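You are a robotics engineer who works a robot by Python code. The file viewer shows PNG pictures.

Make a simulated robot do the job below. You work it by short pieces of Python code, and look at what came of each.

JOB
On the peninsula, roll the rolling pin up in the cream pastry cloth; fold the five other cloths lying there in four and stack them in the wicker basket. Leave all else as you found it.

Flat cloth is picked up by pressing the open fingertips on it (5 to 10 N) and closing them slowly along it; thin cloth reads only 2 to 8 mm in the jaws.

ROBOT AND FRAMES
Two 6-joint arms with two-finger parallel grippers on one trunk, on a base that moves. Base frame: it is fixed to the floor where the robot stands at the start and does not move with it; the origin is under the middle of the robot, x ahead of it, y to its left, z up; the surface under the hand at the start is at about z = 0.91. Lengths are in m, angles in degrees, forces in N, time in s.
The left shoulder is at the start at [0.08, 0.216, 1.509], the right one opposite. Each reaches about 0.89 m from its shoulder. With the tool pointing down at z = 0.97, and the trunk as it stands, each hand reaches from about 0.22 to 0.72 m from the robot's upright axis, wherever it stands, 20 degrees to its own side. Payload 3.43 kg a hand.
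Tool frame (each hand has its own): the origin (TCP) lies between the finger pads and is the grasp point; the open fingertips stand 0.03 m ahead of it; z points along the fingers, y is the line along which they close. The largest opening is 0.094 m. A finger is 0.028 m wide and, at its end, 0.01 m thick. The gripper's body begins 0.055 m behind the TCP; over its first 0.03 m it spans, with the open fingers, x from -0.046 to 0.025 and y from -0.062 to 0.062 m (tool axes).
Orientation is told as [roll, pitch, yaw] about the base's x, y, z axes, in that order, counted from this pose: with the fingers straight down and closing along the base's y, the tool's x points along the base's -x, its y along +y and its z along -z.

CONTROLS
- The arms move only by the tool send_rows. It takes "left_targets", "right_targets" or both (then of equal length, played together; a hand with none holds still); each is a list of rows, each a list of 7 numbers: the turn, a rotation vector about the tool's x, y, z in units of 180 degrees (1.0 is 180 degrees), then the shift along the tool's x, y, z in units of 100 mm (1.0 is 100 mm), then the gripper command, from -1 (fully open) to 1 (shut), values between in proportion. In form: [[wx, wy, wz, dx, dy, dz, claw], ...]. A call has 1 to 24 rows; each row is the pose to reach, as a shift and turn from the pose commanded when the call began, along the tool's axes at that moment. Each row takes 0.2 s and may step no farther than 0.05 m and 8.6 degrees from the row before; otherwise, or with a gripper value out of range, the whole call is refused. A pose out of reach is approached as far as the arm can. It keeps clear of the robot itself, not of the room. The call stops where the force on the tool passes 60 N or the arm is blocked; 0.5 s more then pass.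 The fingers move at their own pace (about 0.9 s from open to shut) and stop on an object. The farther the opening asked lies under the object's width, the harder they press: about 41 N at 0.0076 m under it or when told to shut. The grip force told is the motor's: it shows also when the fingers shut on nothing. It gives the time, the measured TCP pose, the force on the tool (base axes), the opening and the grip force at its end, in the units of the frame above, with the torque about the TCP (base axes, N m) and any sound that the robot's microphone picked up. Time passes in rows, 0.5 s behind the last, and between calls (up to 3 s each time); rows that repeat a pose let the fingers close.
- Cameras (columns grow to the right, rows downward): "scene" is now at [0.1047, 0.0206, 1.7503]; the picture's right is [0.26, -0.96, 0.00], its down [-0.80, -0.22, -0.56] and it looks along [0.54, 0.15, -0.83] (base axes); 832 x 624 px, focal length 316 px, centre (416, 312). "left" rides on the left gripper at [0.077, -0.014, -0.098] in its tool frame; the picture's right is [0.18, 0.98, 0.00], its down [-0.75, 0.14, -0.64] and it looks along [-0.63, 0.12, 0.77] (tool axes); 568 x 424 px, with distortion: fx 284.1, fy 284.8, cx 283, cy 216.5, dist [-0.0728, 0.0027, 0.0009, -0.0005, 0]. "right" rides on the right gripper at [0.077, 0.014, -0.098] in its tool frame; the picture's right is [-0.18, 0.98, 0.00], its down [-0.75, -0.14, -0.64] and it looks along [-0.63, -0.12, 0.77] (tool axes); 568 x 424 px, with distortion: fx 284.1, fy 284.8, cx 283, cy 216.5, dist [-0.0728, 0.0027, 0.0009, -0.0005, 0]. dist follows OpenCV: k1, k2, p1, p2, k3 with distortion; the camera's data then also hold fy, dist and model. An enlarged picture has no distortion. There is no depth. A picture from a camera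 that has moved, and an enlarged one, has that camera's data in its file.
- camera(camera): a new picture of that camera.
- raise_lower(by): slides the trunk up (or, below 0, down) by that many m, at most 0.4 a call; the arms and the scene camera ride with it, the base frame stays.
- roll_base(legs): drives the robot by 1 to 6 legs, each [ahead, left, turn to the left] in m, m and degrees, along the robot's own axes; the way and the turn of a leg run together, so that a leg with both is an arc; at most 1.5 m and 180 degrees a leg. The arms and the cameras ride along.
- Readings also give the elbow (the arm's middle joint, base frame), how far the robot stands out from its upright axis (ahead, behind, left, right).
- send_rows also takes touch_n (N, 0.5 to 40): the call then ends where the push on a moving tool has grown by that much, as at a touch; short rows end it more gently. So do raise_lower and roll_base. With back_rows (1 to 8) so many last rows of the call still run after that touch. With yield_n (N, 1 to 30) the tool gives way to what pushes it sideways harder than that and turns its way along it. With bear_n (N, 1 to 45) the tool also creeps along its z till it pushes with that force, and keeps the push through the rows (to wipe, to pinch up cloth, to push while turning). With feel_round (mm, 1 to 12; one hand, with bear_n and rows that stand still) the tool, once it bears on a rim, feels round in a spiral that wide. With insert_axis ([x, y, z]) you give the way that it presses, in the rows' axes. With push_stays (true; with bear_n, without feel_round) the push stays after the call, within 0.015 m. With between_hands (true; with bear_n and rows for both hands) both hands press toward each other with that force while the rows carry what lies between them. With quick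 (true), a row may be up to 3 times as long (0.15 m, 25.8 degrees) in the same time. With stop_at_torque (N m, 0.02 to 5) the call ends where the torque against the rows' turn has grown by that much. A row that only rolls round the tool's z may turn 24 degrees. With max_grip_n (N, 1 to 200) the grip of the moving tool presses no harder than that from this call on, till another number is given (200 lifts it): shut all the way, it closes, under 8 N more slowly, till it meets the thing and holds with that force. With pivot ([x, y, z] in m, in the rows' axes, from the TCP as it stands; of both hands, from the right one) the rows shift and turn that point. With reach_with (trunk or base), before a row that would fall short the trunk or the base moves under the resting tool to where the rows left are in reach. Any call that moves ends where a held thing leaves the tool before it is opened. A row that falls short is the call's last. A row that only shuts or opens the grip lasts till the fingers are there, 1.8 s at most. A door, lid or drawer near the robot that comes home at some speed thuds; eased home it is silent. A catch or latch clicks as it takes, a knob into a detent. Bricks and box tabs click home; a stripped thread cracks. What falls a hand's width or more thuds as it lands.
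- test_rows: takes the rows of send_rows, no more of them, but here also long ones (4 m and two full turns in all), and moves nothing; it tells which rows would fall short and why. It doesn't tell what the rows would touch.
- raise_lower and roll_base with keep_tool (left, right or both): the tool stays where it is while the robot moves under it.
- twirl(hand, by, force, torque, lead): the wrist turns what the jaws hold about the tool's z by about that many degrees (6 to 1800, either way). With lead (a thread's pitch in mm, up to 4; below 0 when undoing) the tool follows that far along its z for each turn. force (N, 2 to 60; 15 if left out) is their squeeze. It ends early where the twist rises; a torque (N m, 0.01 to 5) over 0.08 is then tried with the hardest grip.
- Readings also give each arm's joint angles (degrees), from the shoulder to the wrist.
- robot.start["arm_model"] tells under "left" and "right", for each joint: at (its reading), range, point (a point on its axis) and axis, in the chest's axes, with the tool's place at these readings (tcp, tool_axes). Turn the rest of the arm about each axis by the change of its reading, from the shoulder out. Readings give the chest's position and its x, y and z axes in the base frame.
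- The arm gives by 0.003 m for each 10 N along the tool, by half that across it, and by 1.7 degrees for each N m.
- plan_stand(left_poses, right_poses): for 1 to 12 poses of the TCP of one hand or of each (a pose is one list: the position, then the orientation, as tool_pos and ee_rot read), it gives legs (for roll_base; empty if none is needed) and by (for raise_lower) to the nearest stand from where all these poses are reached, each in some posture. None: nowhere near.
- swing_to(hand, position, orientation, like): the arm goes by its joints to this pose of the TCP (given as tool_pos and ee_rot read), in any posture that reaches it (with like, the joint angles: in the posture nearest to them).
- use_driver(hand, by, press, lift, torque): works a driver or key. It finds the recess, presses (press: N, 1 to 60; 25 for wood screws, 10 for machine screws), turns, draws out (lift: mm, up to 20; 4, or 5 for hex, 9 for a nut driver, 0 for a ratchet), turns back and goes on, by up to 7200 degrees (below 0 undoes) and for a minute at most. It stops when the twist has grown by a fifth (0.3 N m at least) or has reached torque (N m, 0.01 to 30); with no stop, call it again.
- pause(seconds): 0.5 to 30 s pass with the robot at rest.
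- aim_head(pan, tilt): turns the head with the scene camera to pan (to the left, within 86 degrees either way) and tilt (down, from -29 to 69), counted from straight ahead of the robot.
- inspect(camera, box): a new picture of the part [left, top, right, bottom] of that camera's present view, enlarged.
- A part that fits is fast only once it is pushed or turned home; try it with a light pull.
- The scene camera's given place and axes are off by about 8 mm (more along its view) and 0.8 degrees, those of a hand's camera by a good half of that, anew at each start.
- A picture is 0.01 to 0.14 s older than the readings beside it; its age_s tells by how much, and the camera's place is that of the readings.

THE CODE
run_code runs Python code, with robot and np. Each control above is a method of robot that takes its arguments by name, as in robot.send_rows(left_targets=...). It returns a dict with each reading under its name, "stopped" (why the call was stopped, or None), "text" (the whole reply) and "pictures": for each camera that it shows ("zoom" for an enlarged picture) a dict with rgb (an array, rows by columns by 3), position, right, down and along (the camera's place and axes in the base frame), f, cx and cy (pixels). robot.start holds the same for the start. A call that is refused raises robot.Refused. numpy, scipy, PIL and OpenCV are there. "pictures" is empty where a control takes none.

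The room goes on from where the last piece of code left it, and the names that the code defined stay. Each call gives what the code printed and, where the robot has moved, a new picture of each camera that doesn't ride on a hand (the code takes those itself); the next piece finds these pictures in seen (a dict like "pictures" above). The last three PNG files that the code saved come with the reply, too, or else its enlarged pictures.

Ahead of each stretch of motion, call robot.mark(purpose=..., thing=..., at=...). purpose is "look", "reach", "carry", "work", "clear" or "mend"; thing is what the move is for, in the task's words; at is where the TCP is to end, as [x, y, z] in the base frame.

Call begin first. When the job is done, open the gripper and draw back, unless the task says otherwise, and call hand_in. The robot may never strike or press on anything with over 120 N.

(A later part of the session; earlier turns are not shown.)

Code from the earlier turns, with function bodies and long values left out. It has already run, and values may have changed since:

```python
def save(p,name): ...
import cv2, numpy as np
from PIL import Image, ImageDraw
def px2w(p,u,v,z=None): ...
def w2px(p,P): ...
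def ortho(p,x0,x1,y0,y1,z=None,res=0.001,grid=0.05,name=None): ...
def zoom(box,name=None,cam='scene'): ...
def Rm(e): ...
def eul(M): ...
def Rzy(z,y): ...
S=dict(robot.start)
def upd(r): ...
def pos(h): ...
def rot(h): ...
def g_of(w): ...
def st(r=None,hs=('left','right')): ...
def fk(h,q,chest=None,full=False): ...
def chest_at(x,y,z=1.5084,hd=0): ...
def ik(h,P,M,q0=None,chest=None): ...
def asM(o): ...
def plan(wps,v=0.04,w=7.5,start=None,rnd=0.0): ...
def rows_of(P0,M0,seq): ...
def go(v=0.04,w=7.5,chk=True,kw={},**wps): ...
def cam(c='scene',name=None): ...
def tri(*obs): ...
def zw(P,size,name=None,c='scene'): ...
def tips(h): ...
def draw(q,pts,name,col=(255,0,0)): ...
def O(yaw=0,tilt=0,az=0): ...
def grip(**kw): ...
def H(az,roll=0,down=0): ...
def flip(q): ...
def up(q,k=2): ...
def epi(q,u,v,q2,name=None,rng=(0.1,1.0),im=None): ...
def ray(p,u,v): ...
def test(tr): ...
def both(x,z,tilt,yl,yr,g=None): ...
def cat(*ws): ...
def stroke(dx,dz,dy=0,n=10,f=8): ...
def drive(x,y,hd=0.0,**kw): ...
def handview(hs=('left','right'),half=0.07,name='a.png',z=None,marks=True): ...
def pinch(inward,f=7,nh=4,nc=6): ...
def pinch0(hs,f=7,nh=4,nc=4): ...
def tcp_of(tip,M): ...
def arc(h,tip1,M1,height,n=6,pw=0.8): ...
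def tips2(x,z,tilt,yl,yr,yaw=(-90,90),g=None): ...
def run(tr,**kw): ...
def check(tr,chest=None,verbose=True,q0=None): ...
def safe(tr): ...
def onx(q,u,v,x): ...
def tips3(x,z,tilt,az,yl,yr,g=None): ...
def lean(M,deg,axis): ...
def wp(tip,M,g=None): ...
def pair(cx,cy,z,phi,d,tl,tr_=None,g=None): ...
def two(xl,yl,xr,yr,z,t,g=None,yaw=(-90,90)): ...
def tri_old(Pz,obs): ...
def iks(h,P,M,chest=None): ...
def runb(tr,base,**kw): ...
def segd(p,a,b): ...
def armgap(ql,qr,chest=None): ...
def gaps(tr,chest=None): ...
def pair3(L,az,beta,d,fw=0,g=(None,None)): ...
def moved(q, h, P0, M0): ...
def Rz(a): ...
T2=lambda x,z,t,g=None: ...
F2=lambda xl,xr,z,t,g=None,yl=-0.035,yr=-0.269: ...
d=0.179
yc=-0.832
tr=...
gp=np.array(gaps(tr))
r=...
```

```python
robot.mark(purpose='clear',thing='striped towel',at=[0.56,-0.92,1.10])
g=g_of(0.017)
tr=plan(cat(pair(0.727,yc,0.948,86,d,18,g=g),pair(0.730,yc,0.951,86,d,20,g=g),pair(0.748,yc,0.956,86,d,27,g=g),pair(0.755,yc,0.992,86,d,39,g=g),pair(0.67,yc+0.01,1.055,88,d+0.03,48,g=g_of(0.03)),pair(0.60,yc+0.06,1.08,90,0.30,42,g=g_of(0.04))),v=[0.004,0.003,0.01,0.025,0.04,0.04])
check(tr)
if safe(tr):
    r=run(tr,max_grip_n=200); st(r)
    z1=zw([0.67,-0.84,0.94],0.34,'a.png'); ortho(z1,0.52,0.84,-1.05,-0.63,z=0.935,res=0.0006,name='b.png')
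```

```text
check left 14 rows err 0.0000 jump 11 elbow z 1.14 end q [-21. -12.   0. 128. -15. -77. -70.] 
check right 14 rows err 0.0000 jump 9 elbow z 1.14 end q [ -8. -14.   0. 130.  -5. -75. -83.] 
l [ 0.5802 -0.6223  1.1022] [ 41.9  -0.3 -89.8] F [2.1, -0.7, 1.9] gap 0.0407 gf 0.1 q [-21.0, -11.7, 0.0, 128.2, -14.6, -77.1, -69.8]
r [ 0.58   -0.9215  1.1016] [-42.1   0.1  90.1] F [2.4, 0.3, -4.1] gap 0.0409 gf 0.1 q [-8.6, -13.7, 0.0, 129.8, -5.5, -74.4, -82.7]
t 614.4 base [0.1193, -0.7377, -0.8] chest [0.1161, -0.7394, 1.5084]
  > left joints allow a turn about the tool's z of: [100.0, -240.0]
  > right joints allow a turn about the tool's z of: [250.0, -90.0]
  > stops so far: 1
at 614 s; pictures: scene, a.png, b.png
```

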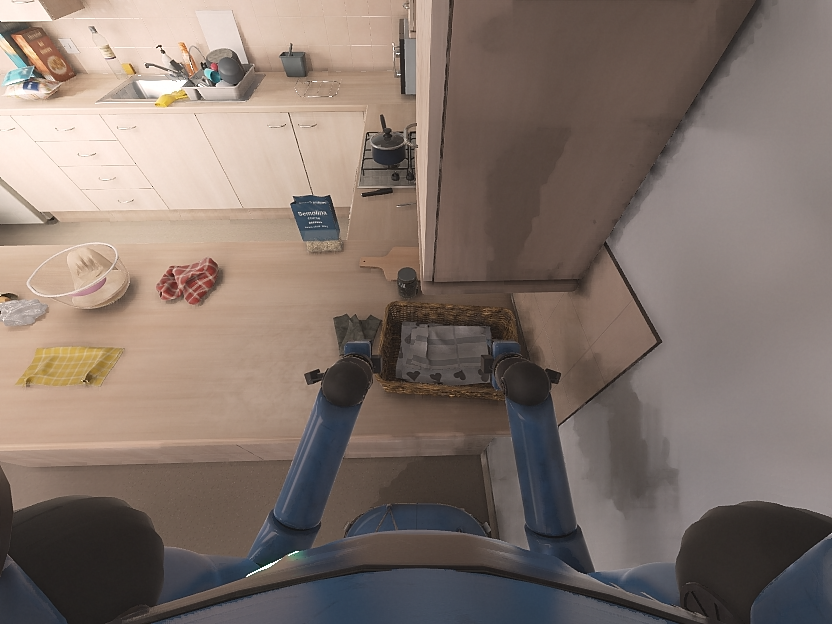

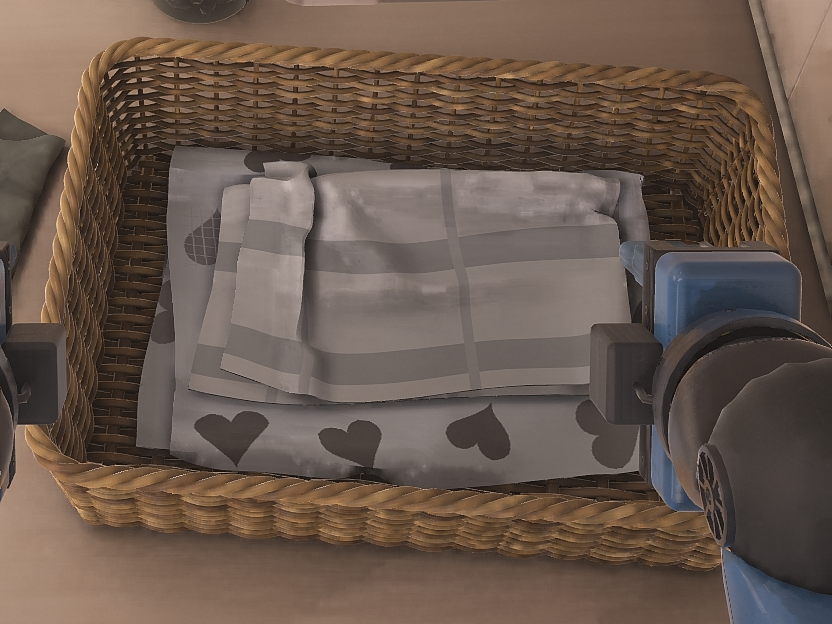

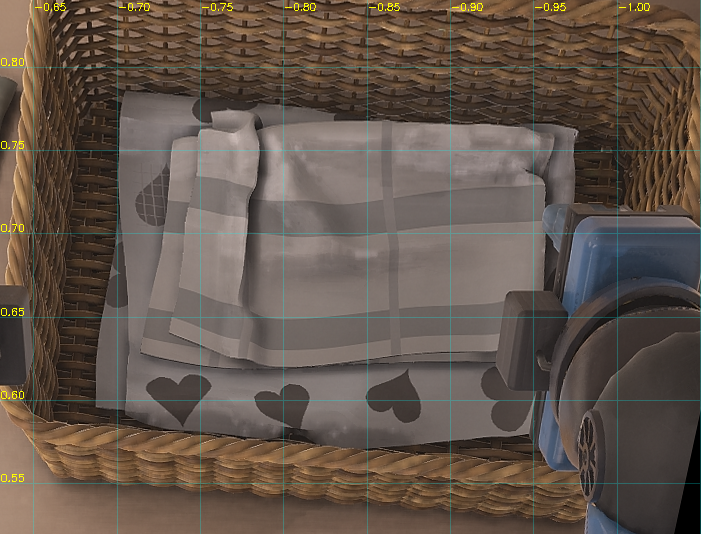

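```python
zr0=zw([0.97,0.045,0.93],0.24,'a.png')
robot.mark(purpose='reach',thing='red check cloth',at=[0.64,-0.04,1.10])
r=drive(0.178,-0.15); st(r)
zr1=zw([0.97,0.045,0.93],0.24,'b.png')
save(up(cam('left')),'c.png')
```

```text
l [ 0.6398 -0.0327  1.1024] [ 41.9  -0.2 -89.3] F [2.3, -0.6, -0.2] gap 0.0407 gf 0.0 q [-21.0, -11.7, 0.0, 128.2, -14.6, -77.1, -69.8]
r [ 0.6423 -0.3319  1.1013] [-42.1   0.   90.6] F [2.4, -0.5, -2.5] gap 0.0409 gf 0.0 q [-8.6, -13.7, 0.0, 129.8, -5.5, -74.4, -82.7]
t 618.3 base [0.1762, -0.1513, -0.1] chest [0.1768, -0.1548, 1.5084]
  > stops so far: 1
at 618 s; pictures: scene, a.png, b.png, c.png
```

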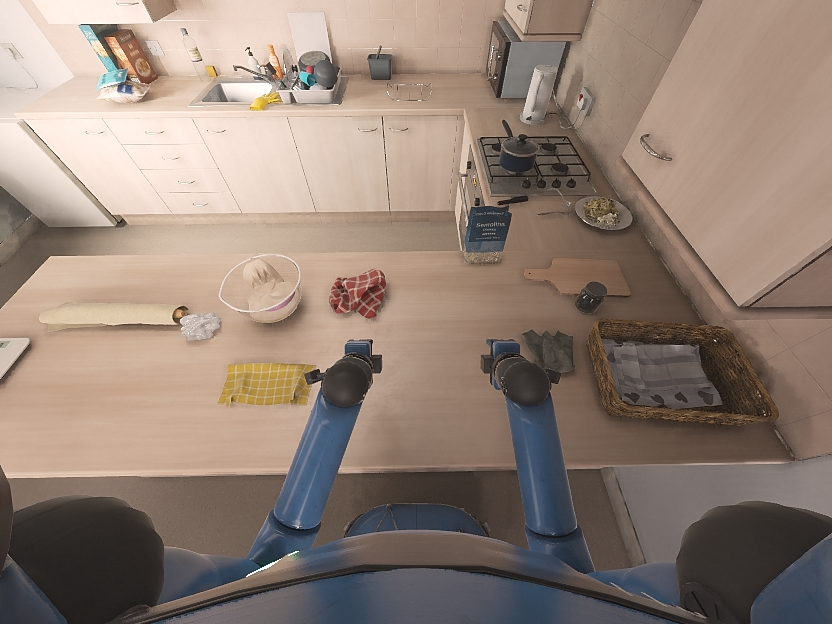

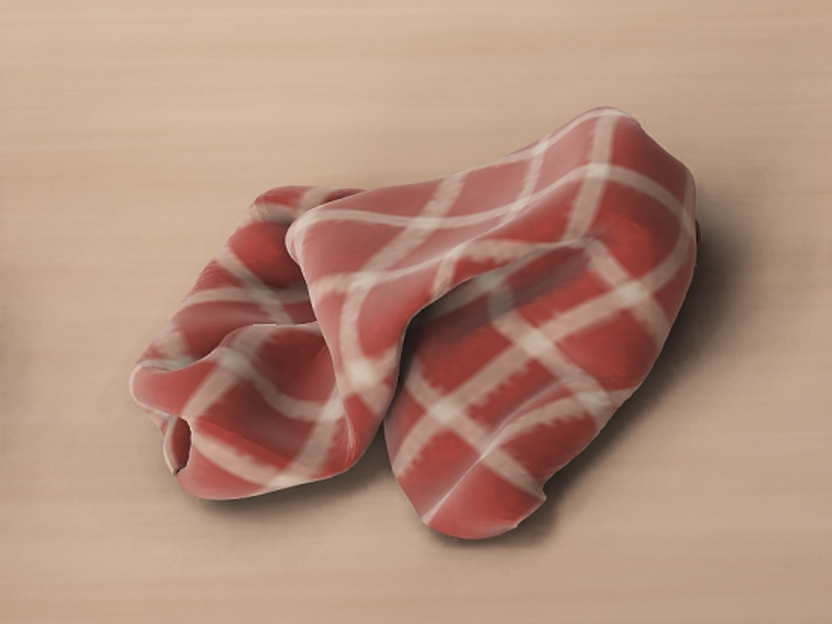

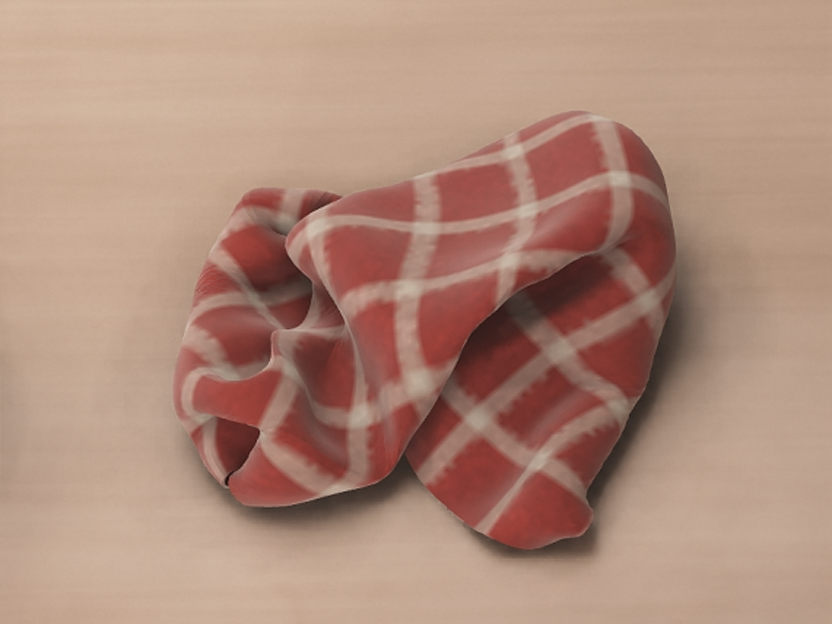

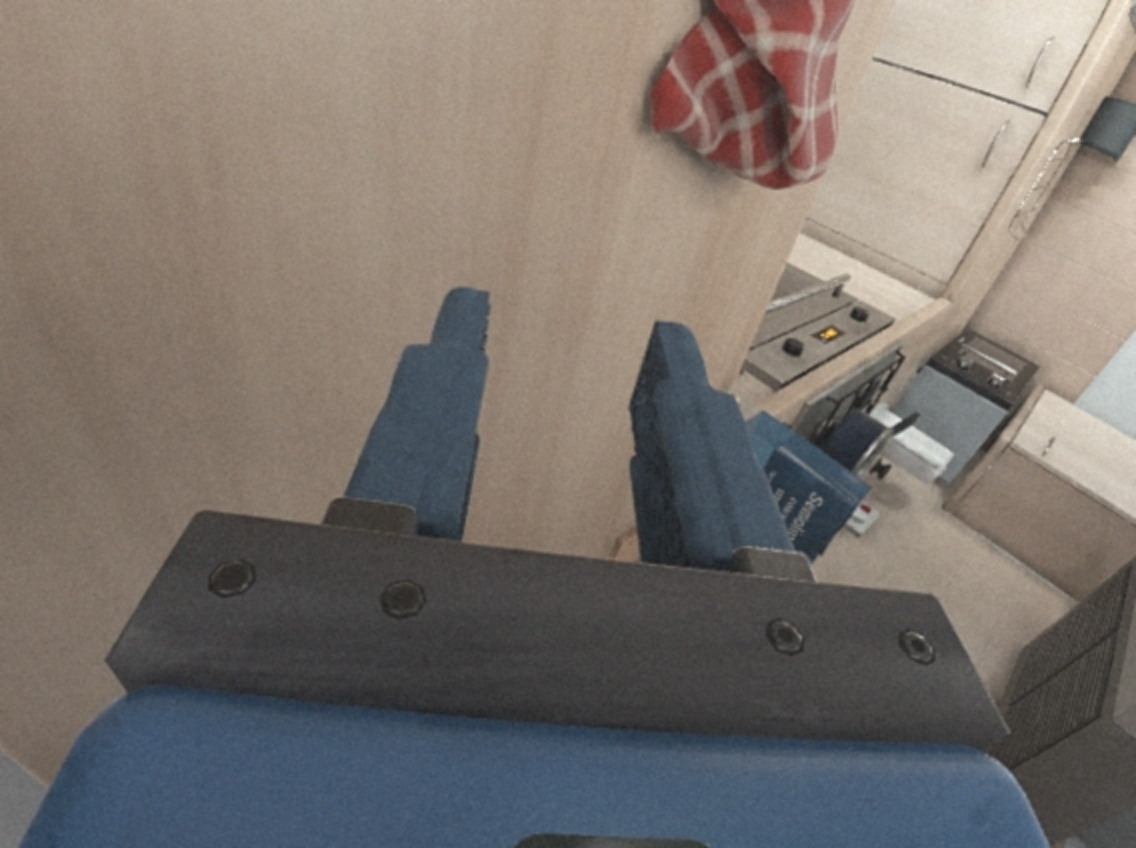

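```python
for a,b in [((486,455),(539,464)),((445,410),(478,418)),((545,495),(591,514)),((428,522),(482,531)),((533,345),(558,350)),((597,400),(618,408)),((365,375),(418,388)),((597,172),(620,181)),((468,540),(525,549))]:
    P_,e=tri((zr0,*a),(zr1,*b)); print(b,P_.round(3),e)
```

```text
(539, 464) [ 0.9   -0.007  0.929] [0.0012, 0.0012]
(478, 418) [0.923 0.018 0.928] [0.0014, 0.0014]
(591, 514) [ 0.889 -0.026  0.916] [0.0031, 0.0031]
(482, 531) [0.88  0.014 0.915] [0.0013, 0.0013]
(558, 350) [ 0.947 -0.011  0.938] [0.0008, 0.0008]
(618, 408) [ 0.931 -0.034  0.924] [0.0014, 0.0014]
(418, 388) [0.924 0.038 0.946] [0.0021, 0.0021]
(620, 181) [ 1.    -0.034  0.975] [0.0014, 0.0014]
(525, 549) [ 0.873 -0.002  0.913] [0.0012, 0.0012]
at 618 s; pictures: none, as the robot has not moved
```

```python
robot.mark(purpose='reach',thing='red check cloth',at=[0.878,-0.002,0.945])
g=g_of(0.068)
tr=plan(dict(left=[wp([0.80,-0.012,1.0],O(-35,32),g),wp([0.872,-0.002,0.957],O(0,24),g)]),v=0.04,w=8); check(tr)
if safe(tr):
    r=run(tr); st(r,['left'])
    handview(['left'],0.08,'a.png',z=0.918); save(flip(up(cam('left'))),'b.png')
```

```text
check left 12 rows err 0.0000 jump 7 elbow z 1.14 end q [ -7.  29.   0.  62.  -3. -66.   8.] 
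l [0.8602 0.0001 0.984 ] [  0.  -23.9   0.1] F [2.1, -0.9, 0.8] gap 0.0677 gf 0.0 q [-6.8, 28.4, 0.0, 61.8, -3.1, -66.5, 7.7]
t 621.1 base [0.1762, -0.1511, -0.1] chest [0.1778, -0.1521, 1.5084]
  > left joints allow a turn about the tool's z of: [180.0, -160.0]
  > stops so far: 1
at 621 s; pictures: scene, a.png, b.png
```

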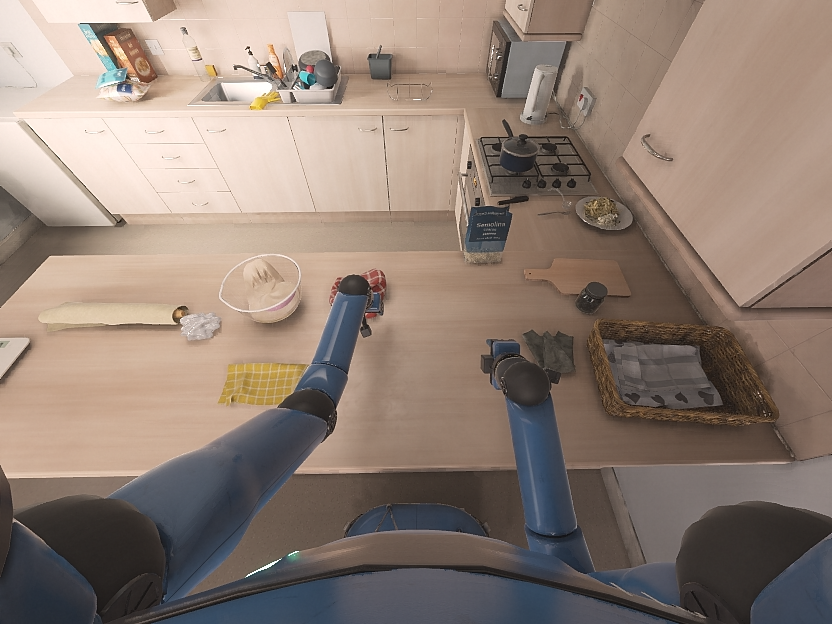

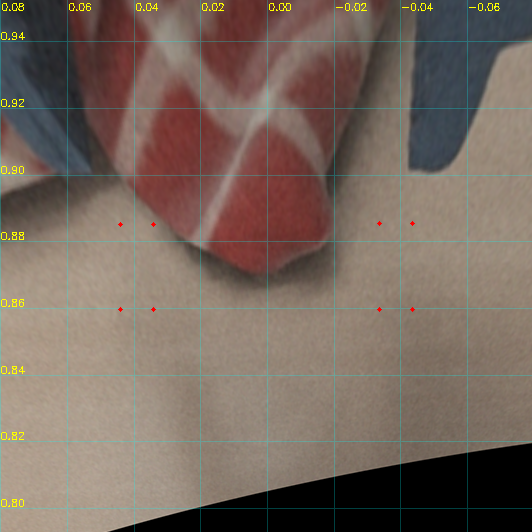

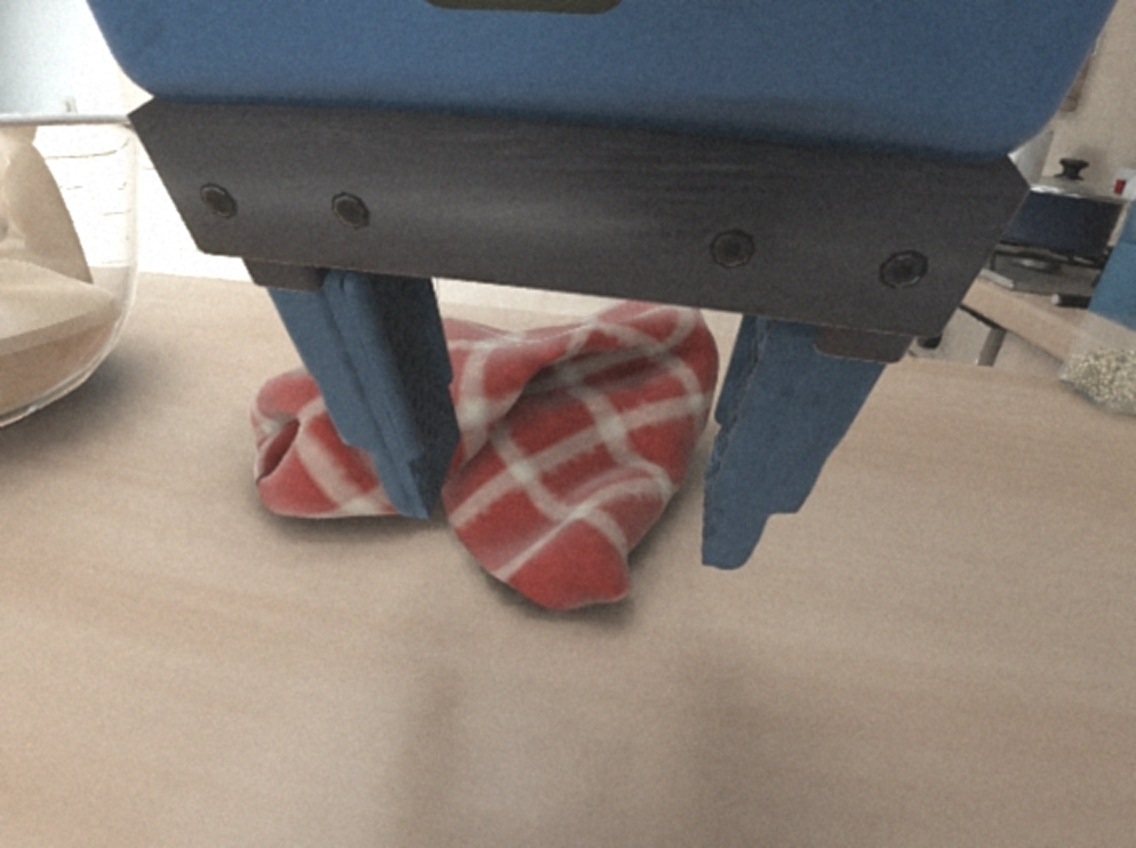

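```python
M=O(0,24)
r=go(left=[wp([0.896,0.007,0.9178],M,g)],v=0.018); 
r=grip(left=1.0); st(r,['left'])
robot.mark(purpose='carry',thing='red check cloth',at=[0.68,-0.12,1.50])
if S['left_finger_gap']>0.0025:
    r=go(left=[wp([0.875,0.0,0.98],O(-8,28))],v=0.025); st(r,['left'])
save(flip(up(cam('left'))),'b.png'); z1=zw([0.93,0.03,0.95],0.3,'a.png')
```

```text
l [0.8837 0.0068 0.9456] [  0.1 -24.1  -0.1] F [1.8, -0.9, 0.7] gap 0.0029 gf 22.3 q [-5.8, 36.1, 0.0, 41.4, -3.0, -53.6, 7.1]
t 623.5 base [0.1762, -0.1511, -0.1] chest [0.1769, -0.1521, 1.5084]
  > left_mean force: [1.17, -0.77, 0.87]
  > right_mean force: [-1.25, -0.4, -1.36]
  > left joints allow a turn about the tool's z of: [180.0, -160.0]
  > stops so far: 1
l [0.8606 0.     1.0062] [  4.  -27.6  -8.8] F [1.2, -0.1, 0.1] gap 0.0027 gf 41.6 q [-7.0, 26.0, 0.0, 68.7, -3.6, -67.0, -0.1]
t 624.6 base [0.1761, -0.1511, -0.1] chest [0.1769, -0.152, 1.5084]
  > left joints allow a turn about the tool's z of: [170.0, -170.0]
  > stops so far: 1
at 625 s; pictures: scene, b.png, a.png
```

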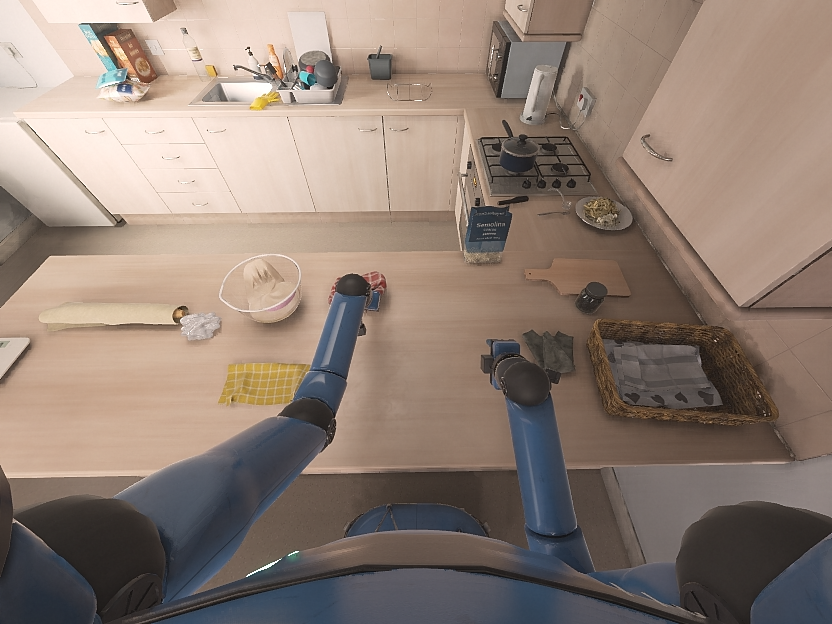

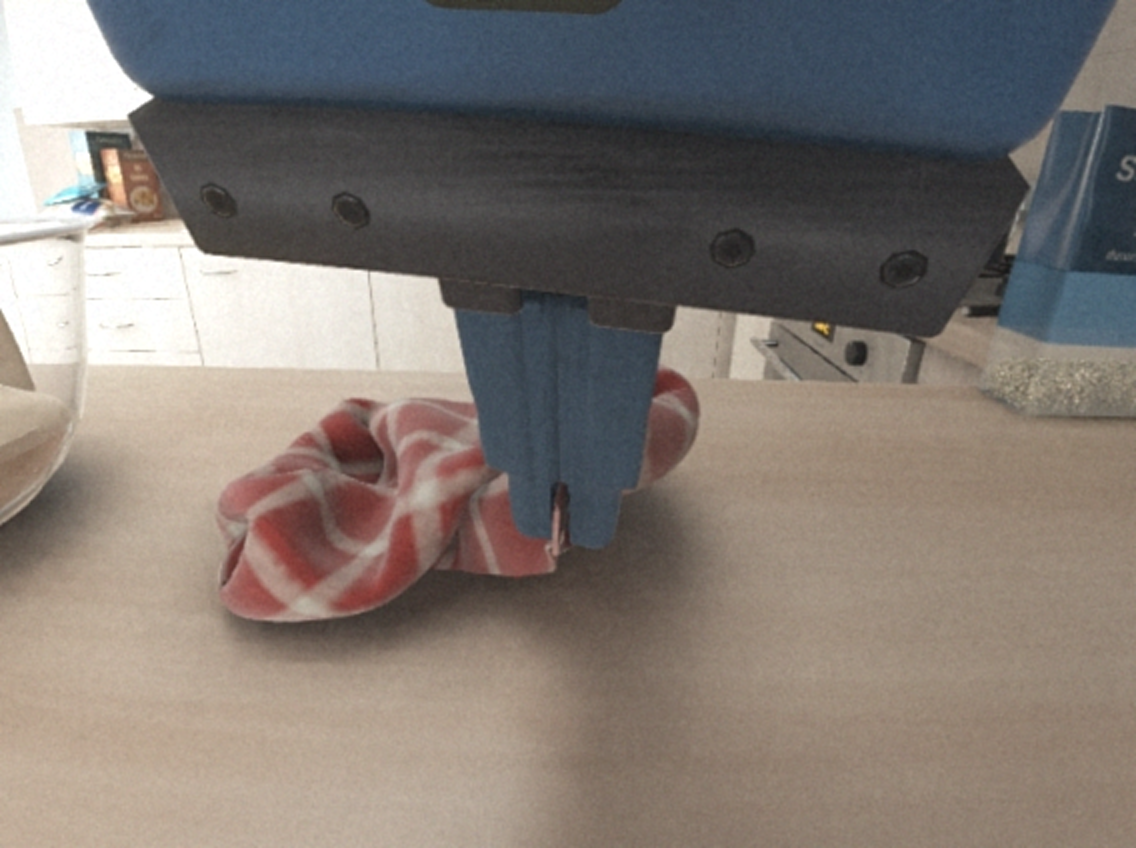

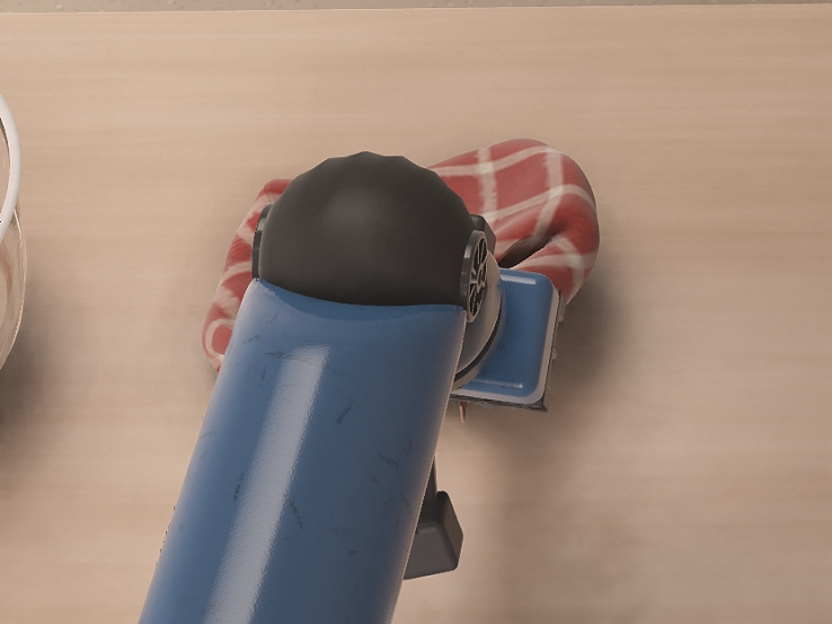

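```python
W=dict(left=[([0.82,-0.02,1.12],H(-5,-25,50),None),([0.76,-0.07,1.29],H(-22,-58,32),None),([0.70,-0.11,1.42],H(-43,-82,14),None),([0.68,-0.12,1.50],H(-55,-90,0),None)],
       right=[([0.625,-0.335,1.11],H(10,75,46),None),([0.60,-0.34,1.125],H(35,42,35),g_of(0.05)),([0.585,-0.345,1.14],H(55,12,20),g_of(0.06)),([0.575,-0.345,1.15],H(62,0,10),g_of(0.06))])
tr=plan(W,v=0.045,w=8); check(tr)
if safe(tr):
    r=run(tr); st(r)
    z1=zw([0.69,-0.14,1.3],0.45,'a.png'); qr=flip(up(cam('right'))); save(qr,'b.png')
```

```text
check left 20 rows err 0.0000 jump 9 elbow z 1.16 end q [  -3.   26.    0.  140.   53.  -82. -101.] 
check right 20 rows err 0.0000 jump 5 elbow z 1.15 end q [ 35. -13.   0. 116.  82. -99. -78.] 
l [ 0.6793 -0.1192  1.4995] [  90.     0.1 -145.1] F [5.9, -0.8, 0.9] gap 0.0027 gf 40.8 q [-2.6, 26.2, 0.0, 140.1, 53.2, -81.6, -101.0]
r [ 0.5751 -0.3455  1.1504] [  0.4 -80.2  61.7] F [-1.7, -2.8, -2.2] gap 0.0599 gf 0.0 q [34.7, -12.8, 0.0, 116.5, 82.0, -99.0, -77.6]
t 629.3 base [0.1762, -0.1511, -0.1] chest [0.1774, -0.1523, 1.5084]
  > left joints allow a turn about the tool's z of: [70.0, -270.0]
  > right joints allow a turn about the tool's z of: [250.0, -90.0]
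  > stops so far: 1
at 631 s; pictures: scene, a.png, b.png
```

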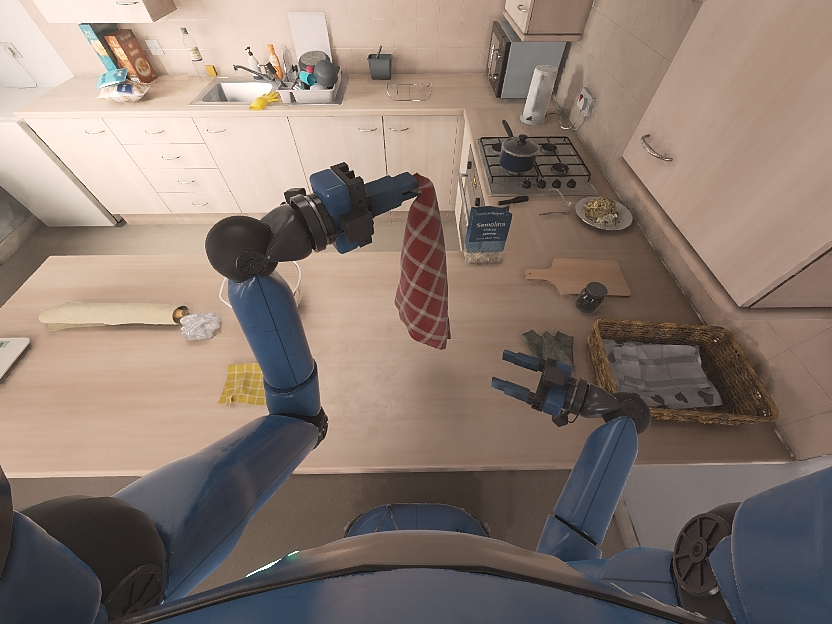

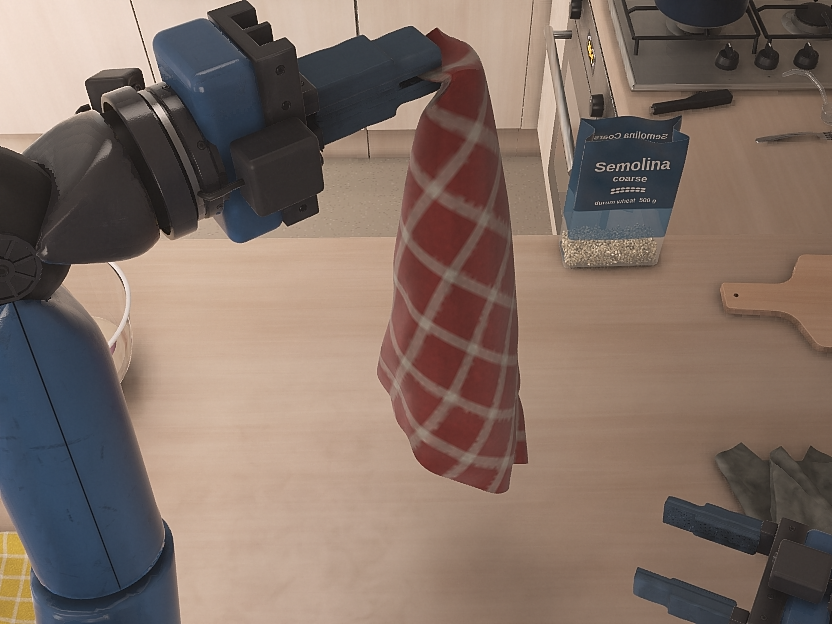

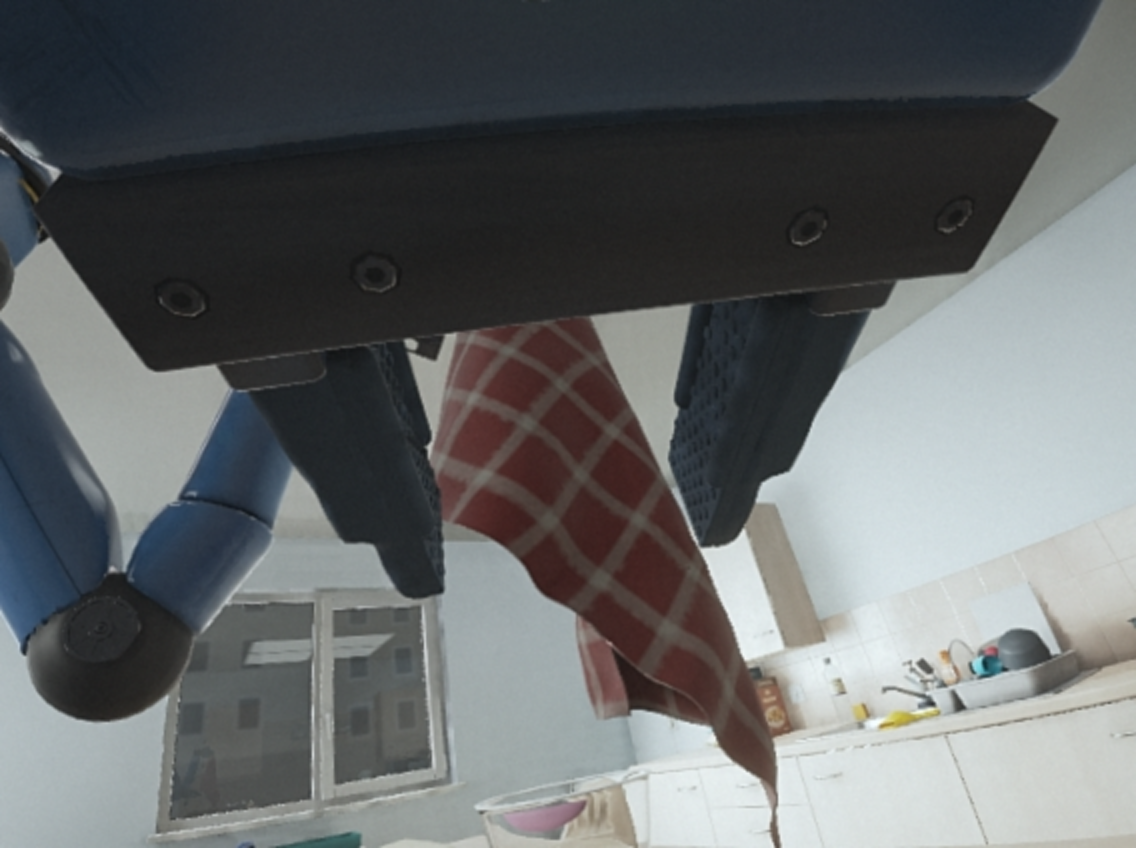

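```python
z1=zoom([375,270,475,360],'a.png')
qr=flip(up(cam('right')))
z2=up(flip(zoom([120,0,400,210],None,'right')),2); save(z2,'b.png')
ql=cam('left'); Image.fromarray(np.rot90(up(ql)['rgb'],1)).save('c.png')
```

```text
at 634 s; pictures: a.png, b.png, c.png
```

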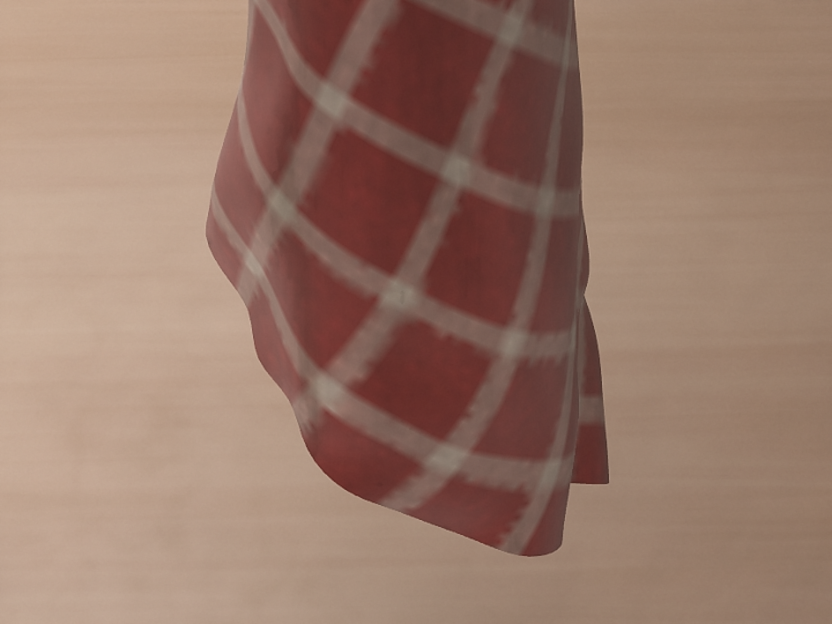

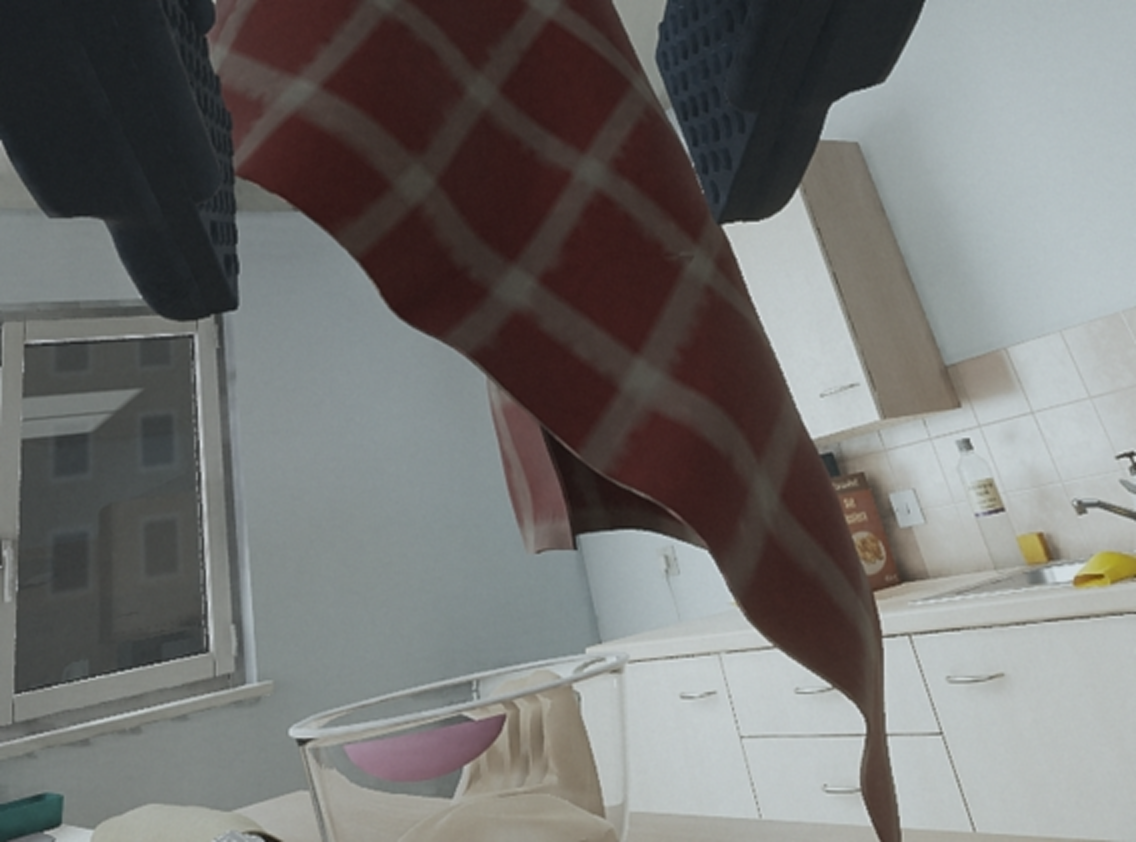

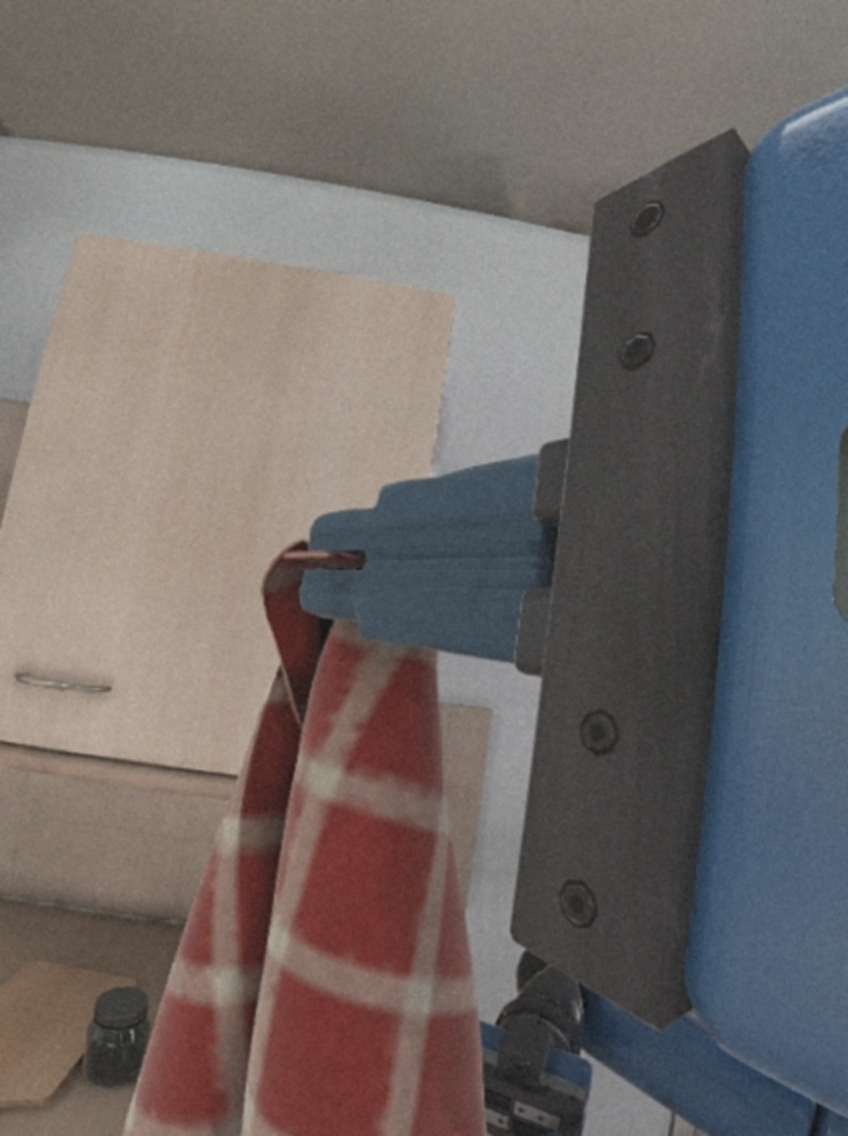

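```python
C,e=tri((z1,608,484),(z2,892,850)); print('corner',C,e,np.linalg.norm(C-pos('left')))
pts={}
for nm,a,b in [('x1',(443,460),(640,378)),('x2',(323,390),(513,285)),('x3',(403,295),(588,168)),('x4',(280,207),(415,183)),('x5',(510,346),(700,262)),('x6',(548,472),(762,497)),('e1',(390,503),(596,465)),('e2',(512,552),(735,592)),('turn',(563,545),(868,712))]:
    X,e=tri((z1,*a),(z2,*b)); pts[nm]=X; print(nm,X.round(3),e)
print(np.linalg.norm(pts['x1']-pts['x2']),np.linalg.norm(pts['x1']-pts['x6']))
im=epi(z1,608,484,z2,'a.png',(0.65,0.9))
```

```text
corner [ 0.7121 -0.2454  1.0338] [0.0068, 0.0068] 0.4835843943455748
x1 [ 0.693 -0.194  1.121] [0.018, 0.018]
x2 [ 0.692 -0.151  1.161] [0.0145, 0.0145]
x3 [ 0.71  -0.179  1.188] [0.015, 0.015]
x4 [ 0.7   -0.126  1.219] [0.0072, 0.0072]
x5 [ 0.714 -0.214  1.148] [0.0121, 0.0121]
x6 [ 0.7   -0.228  1.09 ] [0.0108, 0.0108]
e1 [ 0.687 -0.175  1.103] [0.0178, 0.0178]
e2 [ 0.685 -0.219  1.071] [0.017, 0.017]
turn [ 0.698 -0.239  1.047] [0.014, 0.014]
0.058963064497614924 0.046262798146941314
at 634 s; pictures: a.png
```

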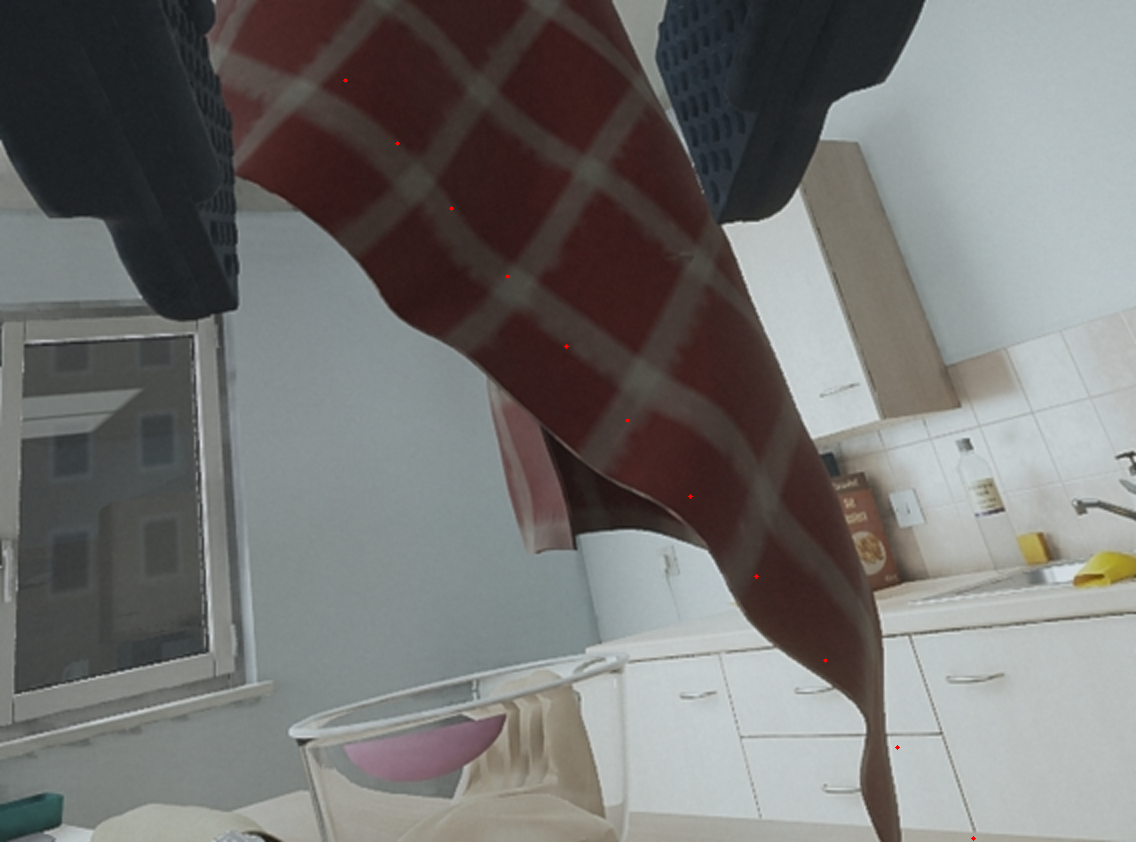

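```python
z1=zoom([375,270,475,360],'b.png')
z2=up(flip(zoom([120,0,400,210],None,'right')),2)
im=z2['rgb'].copy()
for (a,col) in [((443,460),(255,255,0)),((323,390),(0,255,0)),((403,295),(0,255,255)),((608,484),(255,0,255))]:
    o,d_=ray(z1,*a); ts=np.arange(0.6,0.92,0.005); uv=w2px(z2,o+ts[:,None]*d_)
    for x,y in uv:
        if 0<x<1136 and 0<y<850: cv2.circle(im,(int(x),int(y)),2,col,-1)
Image.fromarray(im).save('a.png')
```

```text
at 634 s; pictures: b.png, a.png
```

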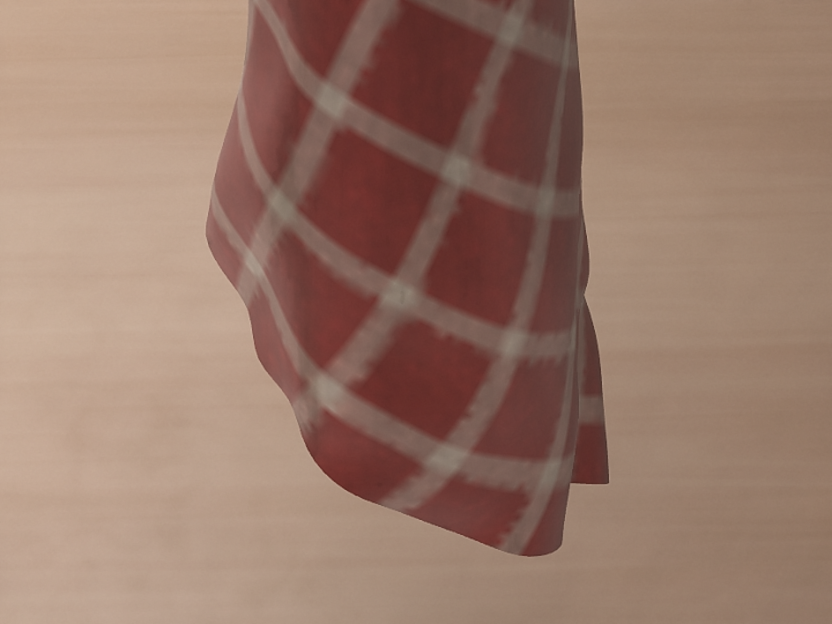

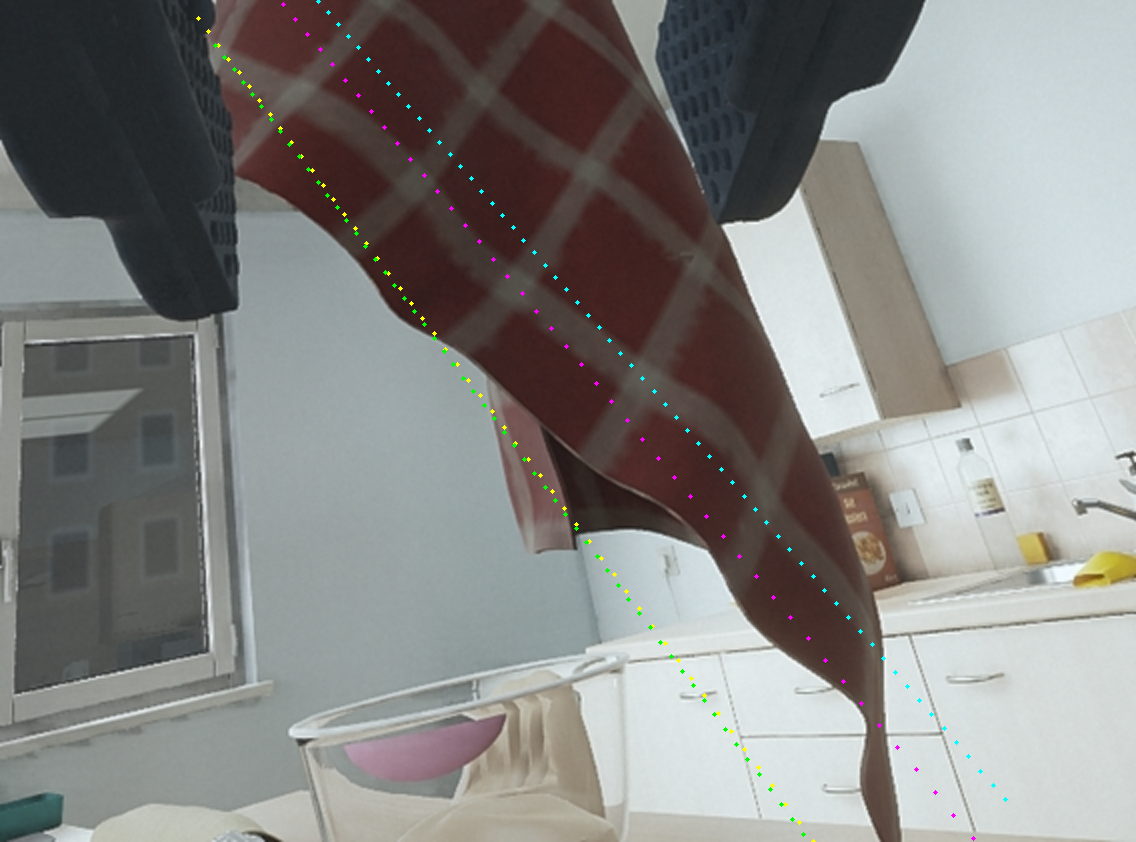

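```python
for nm,a,b in [('x1',(443,460),(222,66)),('x6',(548,472),(300,92)),('e2',(512,552),(236,168)),('x5',(510,346),(385,5)),('c',(608,484),(895,860)),('l',(603,410),(888,752))]:
    X,e=tri((z1,*a),(z2,*b)); pts[nm]=X; print(nm,X.round(3),e)
print(np.linalg.norm(pts['x1']-pts['x6']),np.linalg.norm(pts['x5']-pts['x1']))
# walk along the hem in the hand picture with the pitch
cur=pts['x6']
for b in [(415,183),(513,285),(640,378),(762,497),(868,615)]:
    o,d_=ray(z2,*b); t0=(cur-o)@d_; h_=np.linalg.norm(o+t0*d_-cur); 
    s=np.sqrt(max(0.044**2-h_**2,0)); c1,c2=o+(t0+s)*d_,o+(t0-s)*d_; print(b,round(h_,3),c1.round(3),c2.round(3)); cur=o+t0*d_ if s<0.015 else c1
save(zw([0.69,-0.17,1.32],0.4),'a.png')
```

```text
x1 [ 0.608 -0.177  1.229] [0.0013, 0.0013]
x6 [ 0.617 -0.208  1.207] [0.0017, 0.0017]
e2 [ 0.601 -0.198  1.189] [0.0009, 0.0009]
x5 [ 0.646 -0.2    1.237] [0.0034, 0.0034]
c [ 0.713 -0.245  1.032] [0.0072, 0.0072]
l [ 0.731 -0.24   1.049] [0.012, 0.012]
0.039281088391314896 0.04493213791267599
(415, 183) 0.037 [ 0.654 -0.193  1.187] [ 0.631 -0.231  1.172]
(513, 285) 0.038 [ 0.687 -0.181  1.161] [ 0.663 -0.217  1.151]
(640, 378) 0.043 [ 0.718 -0.189  1.131] [ 0.706 -0.204  1.129]
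(762, 497) 0.041 [ 0.739 -0.201  1.096] [ 0.718 -0.223  1.095]
(868, 615) 0.035 [ 0.769 -0.198  1.063] [ 0.73  -0.234  1.067]
at 634 s; pictures: a.png
```

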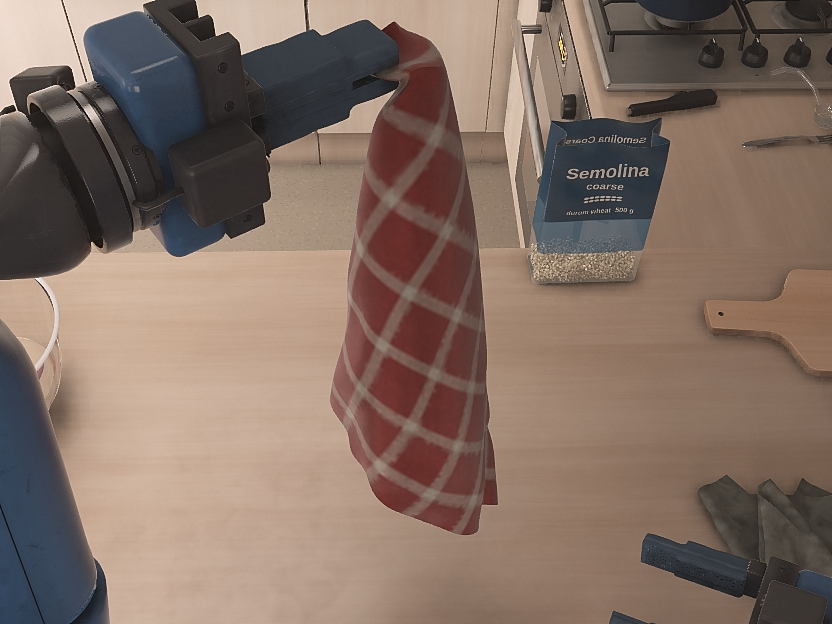

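```python
robot.mark(purpose='reach',thing='red check cloth corner',at=[0.72,-0.24,1.26])
W=dict(left=[([0.675,-0.115,1.62],H(-55,-90,0),None),([0.67,-0.11,1.73],H(-55,-90,0),None),([0.67,-0.11,1.73],H(-55,-90,0),None)],
       right=[([0.60,-0.335,1.155],H(60,0,-18),None),([0.64,-0.305,1.17],H(60,0,-45),g_of(0.05)),([0.675,-0.272,1.18],H(62,0,-62),g_of(0.045))])
tr=plan(W,v=0.03,w=6.5); check(tr)
if safe(tr):
    r=run(tr); st(r)
    z1=zw([0.68,-0.19,1.37],0.3,'a.png'); qr=flip(up(cam('right'))); save(qr,'b.png')
```

```text
check left 13 rows err 0.0000 jump 5 elbow z 1.22 end q [  -1.   69.    0.  128.   55. -100.  -76.] 
check right 13 rows err 0.0000 jump 7 elbow z 1.14 end q [  -2.    9.    0.   58.  156.  -97. -126.] 
l [ 0.6694 -0.1104  1.73  ] [  90.     0.1 -145. ] F [4.2, -1.0, 0.5] gap 0.0027 gf 41.4 q [-1.0, 69.4, 0.0, 127.7, 55.1, -100.0, -76.1]
r [ 0.6748 -0.272   1.1789] [-179.7  -28.3 -118.4] F [-2.0, -7.2, -0.9] gap 0.0439 gf 0.0 q [-1.7, 9.4, 0.0, 57.6, 155.4, -97.5, -126.5]
t 637.6 base [0.1761, -0.1511, -0.1] chest [0.1769, -0.1523, 1.5084]
  > left joints allow a turn about the tool's z of: [90.0, -240.0]
  > right joints allow a turn about the tool's z of: [290.0, -40.0]
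  > stops so far: 1
at 640 s; pictures: scene, a.png, b.png
```

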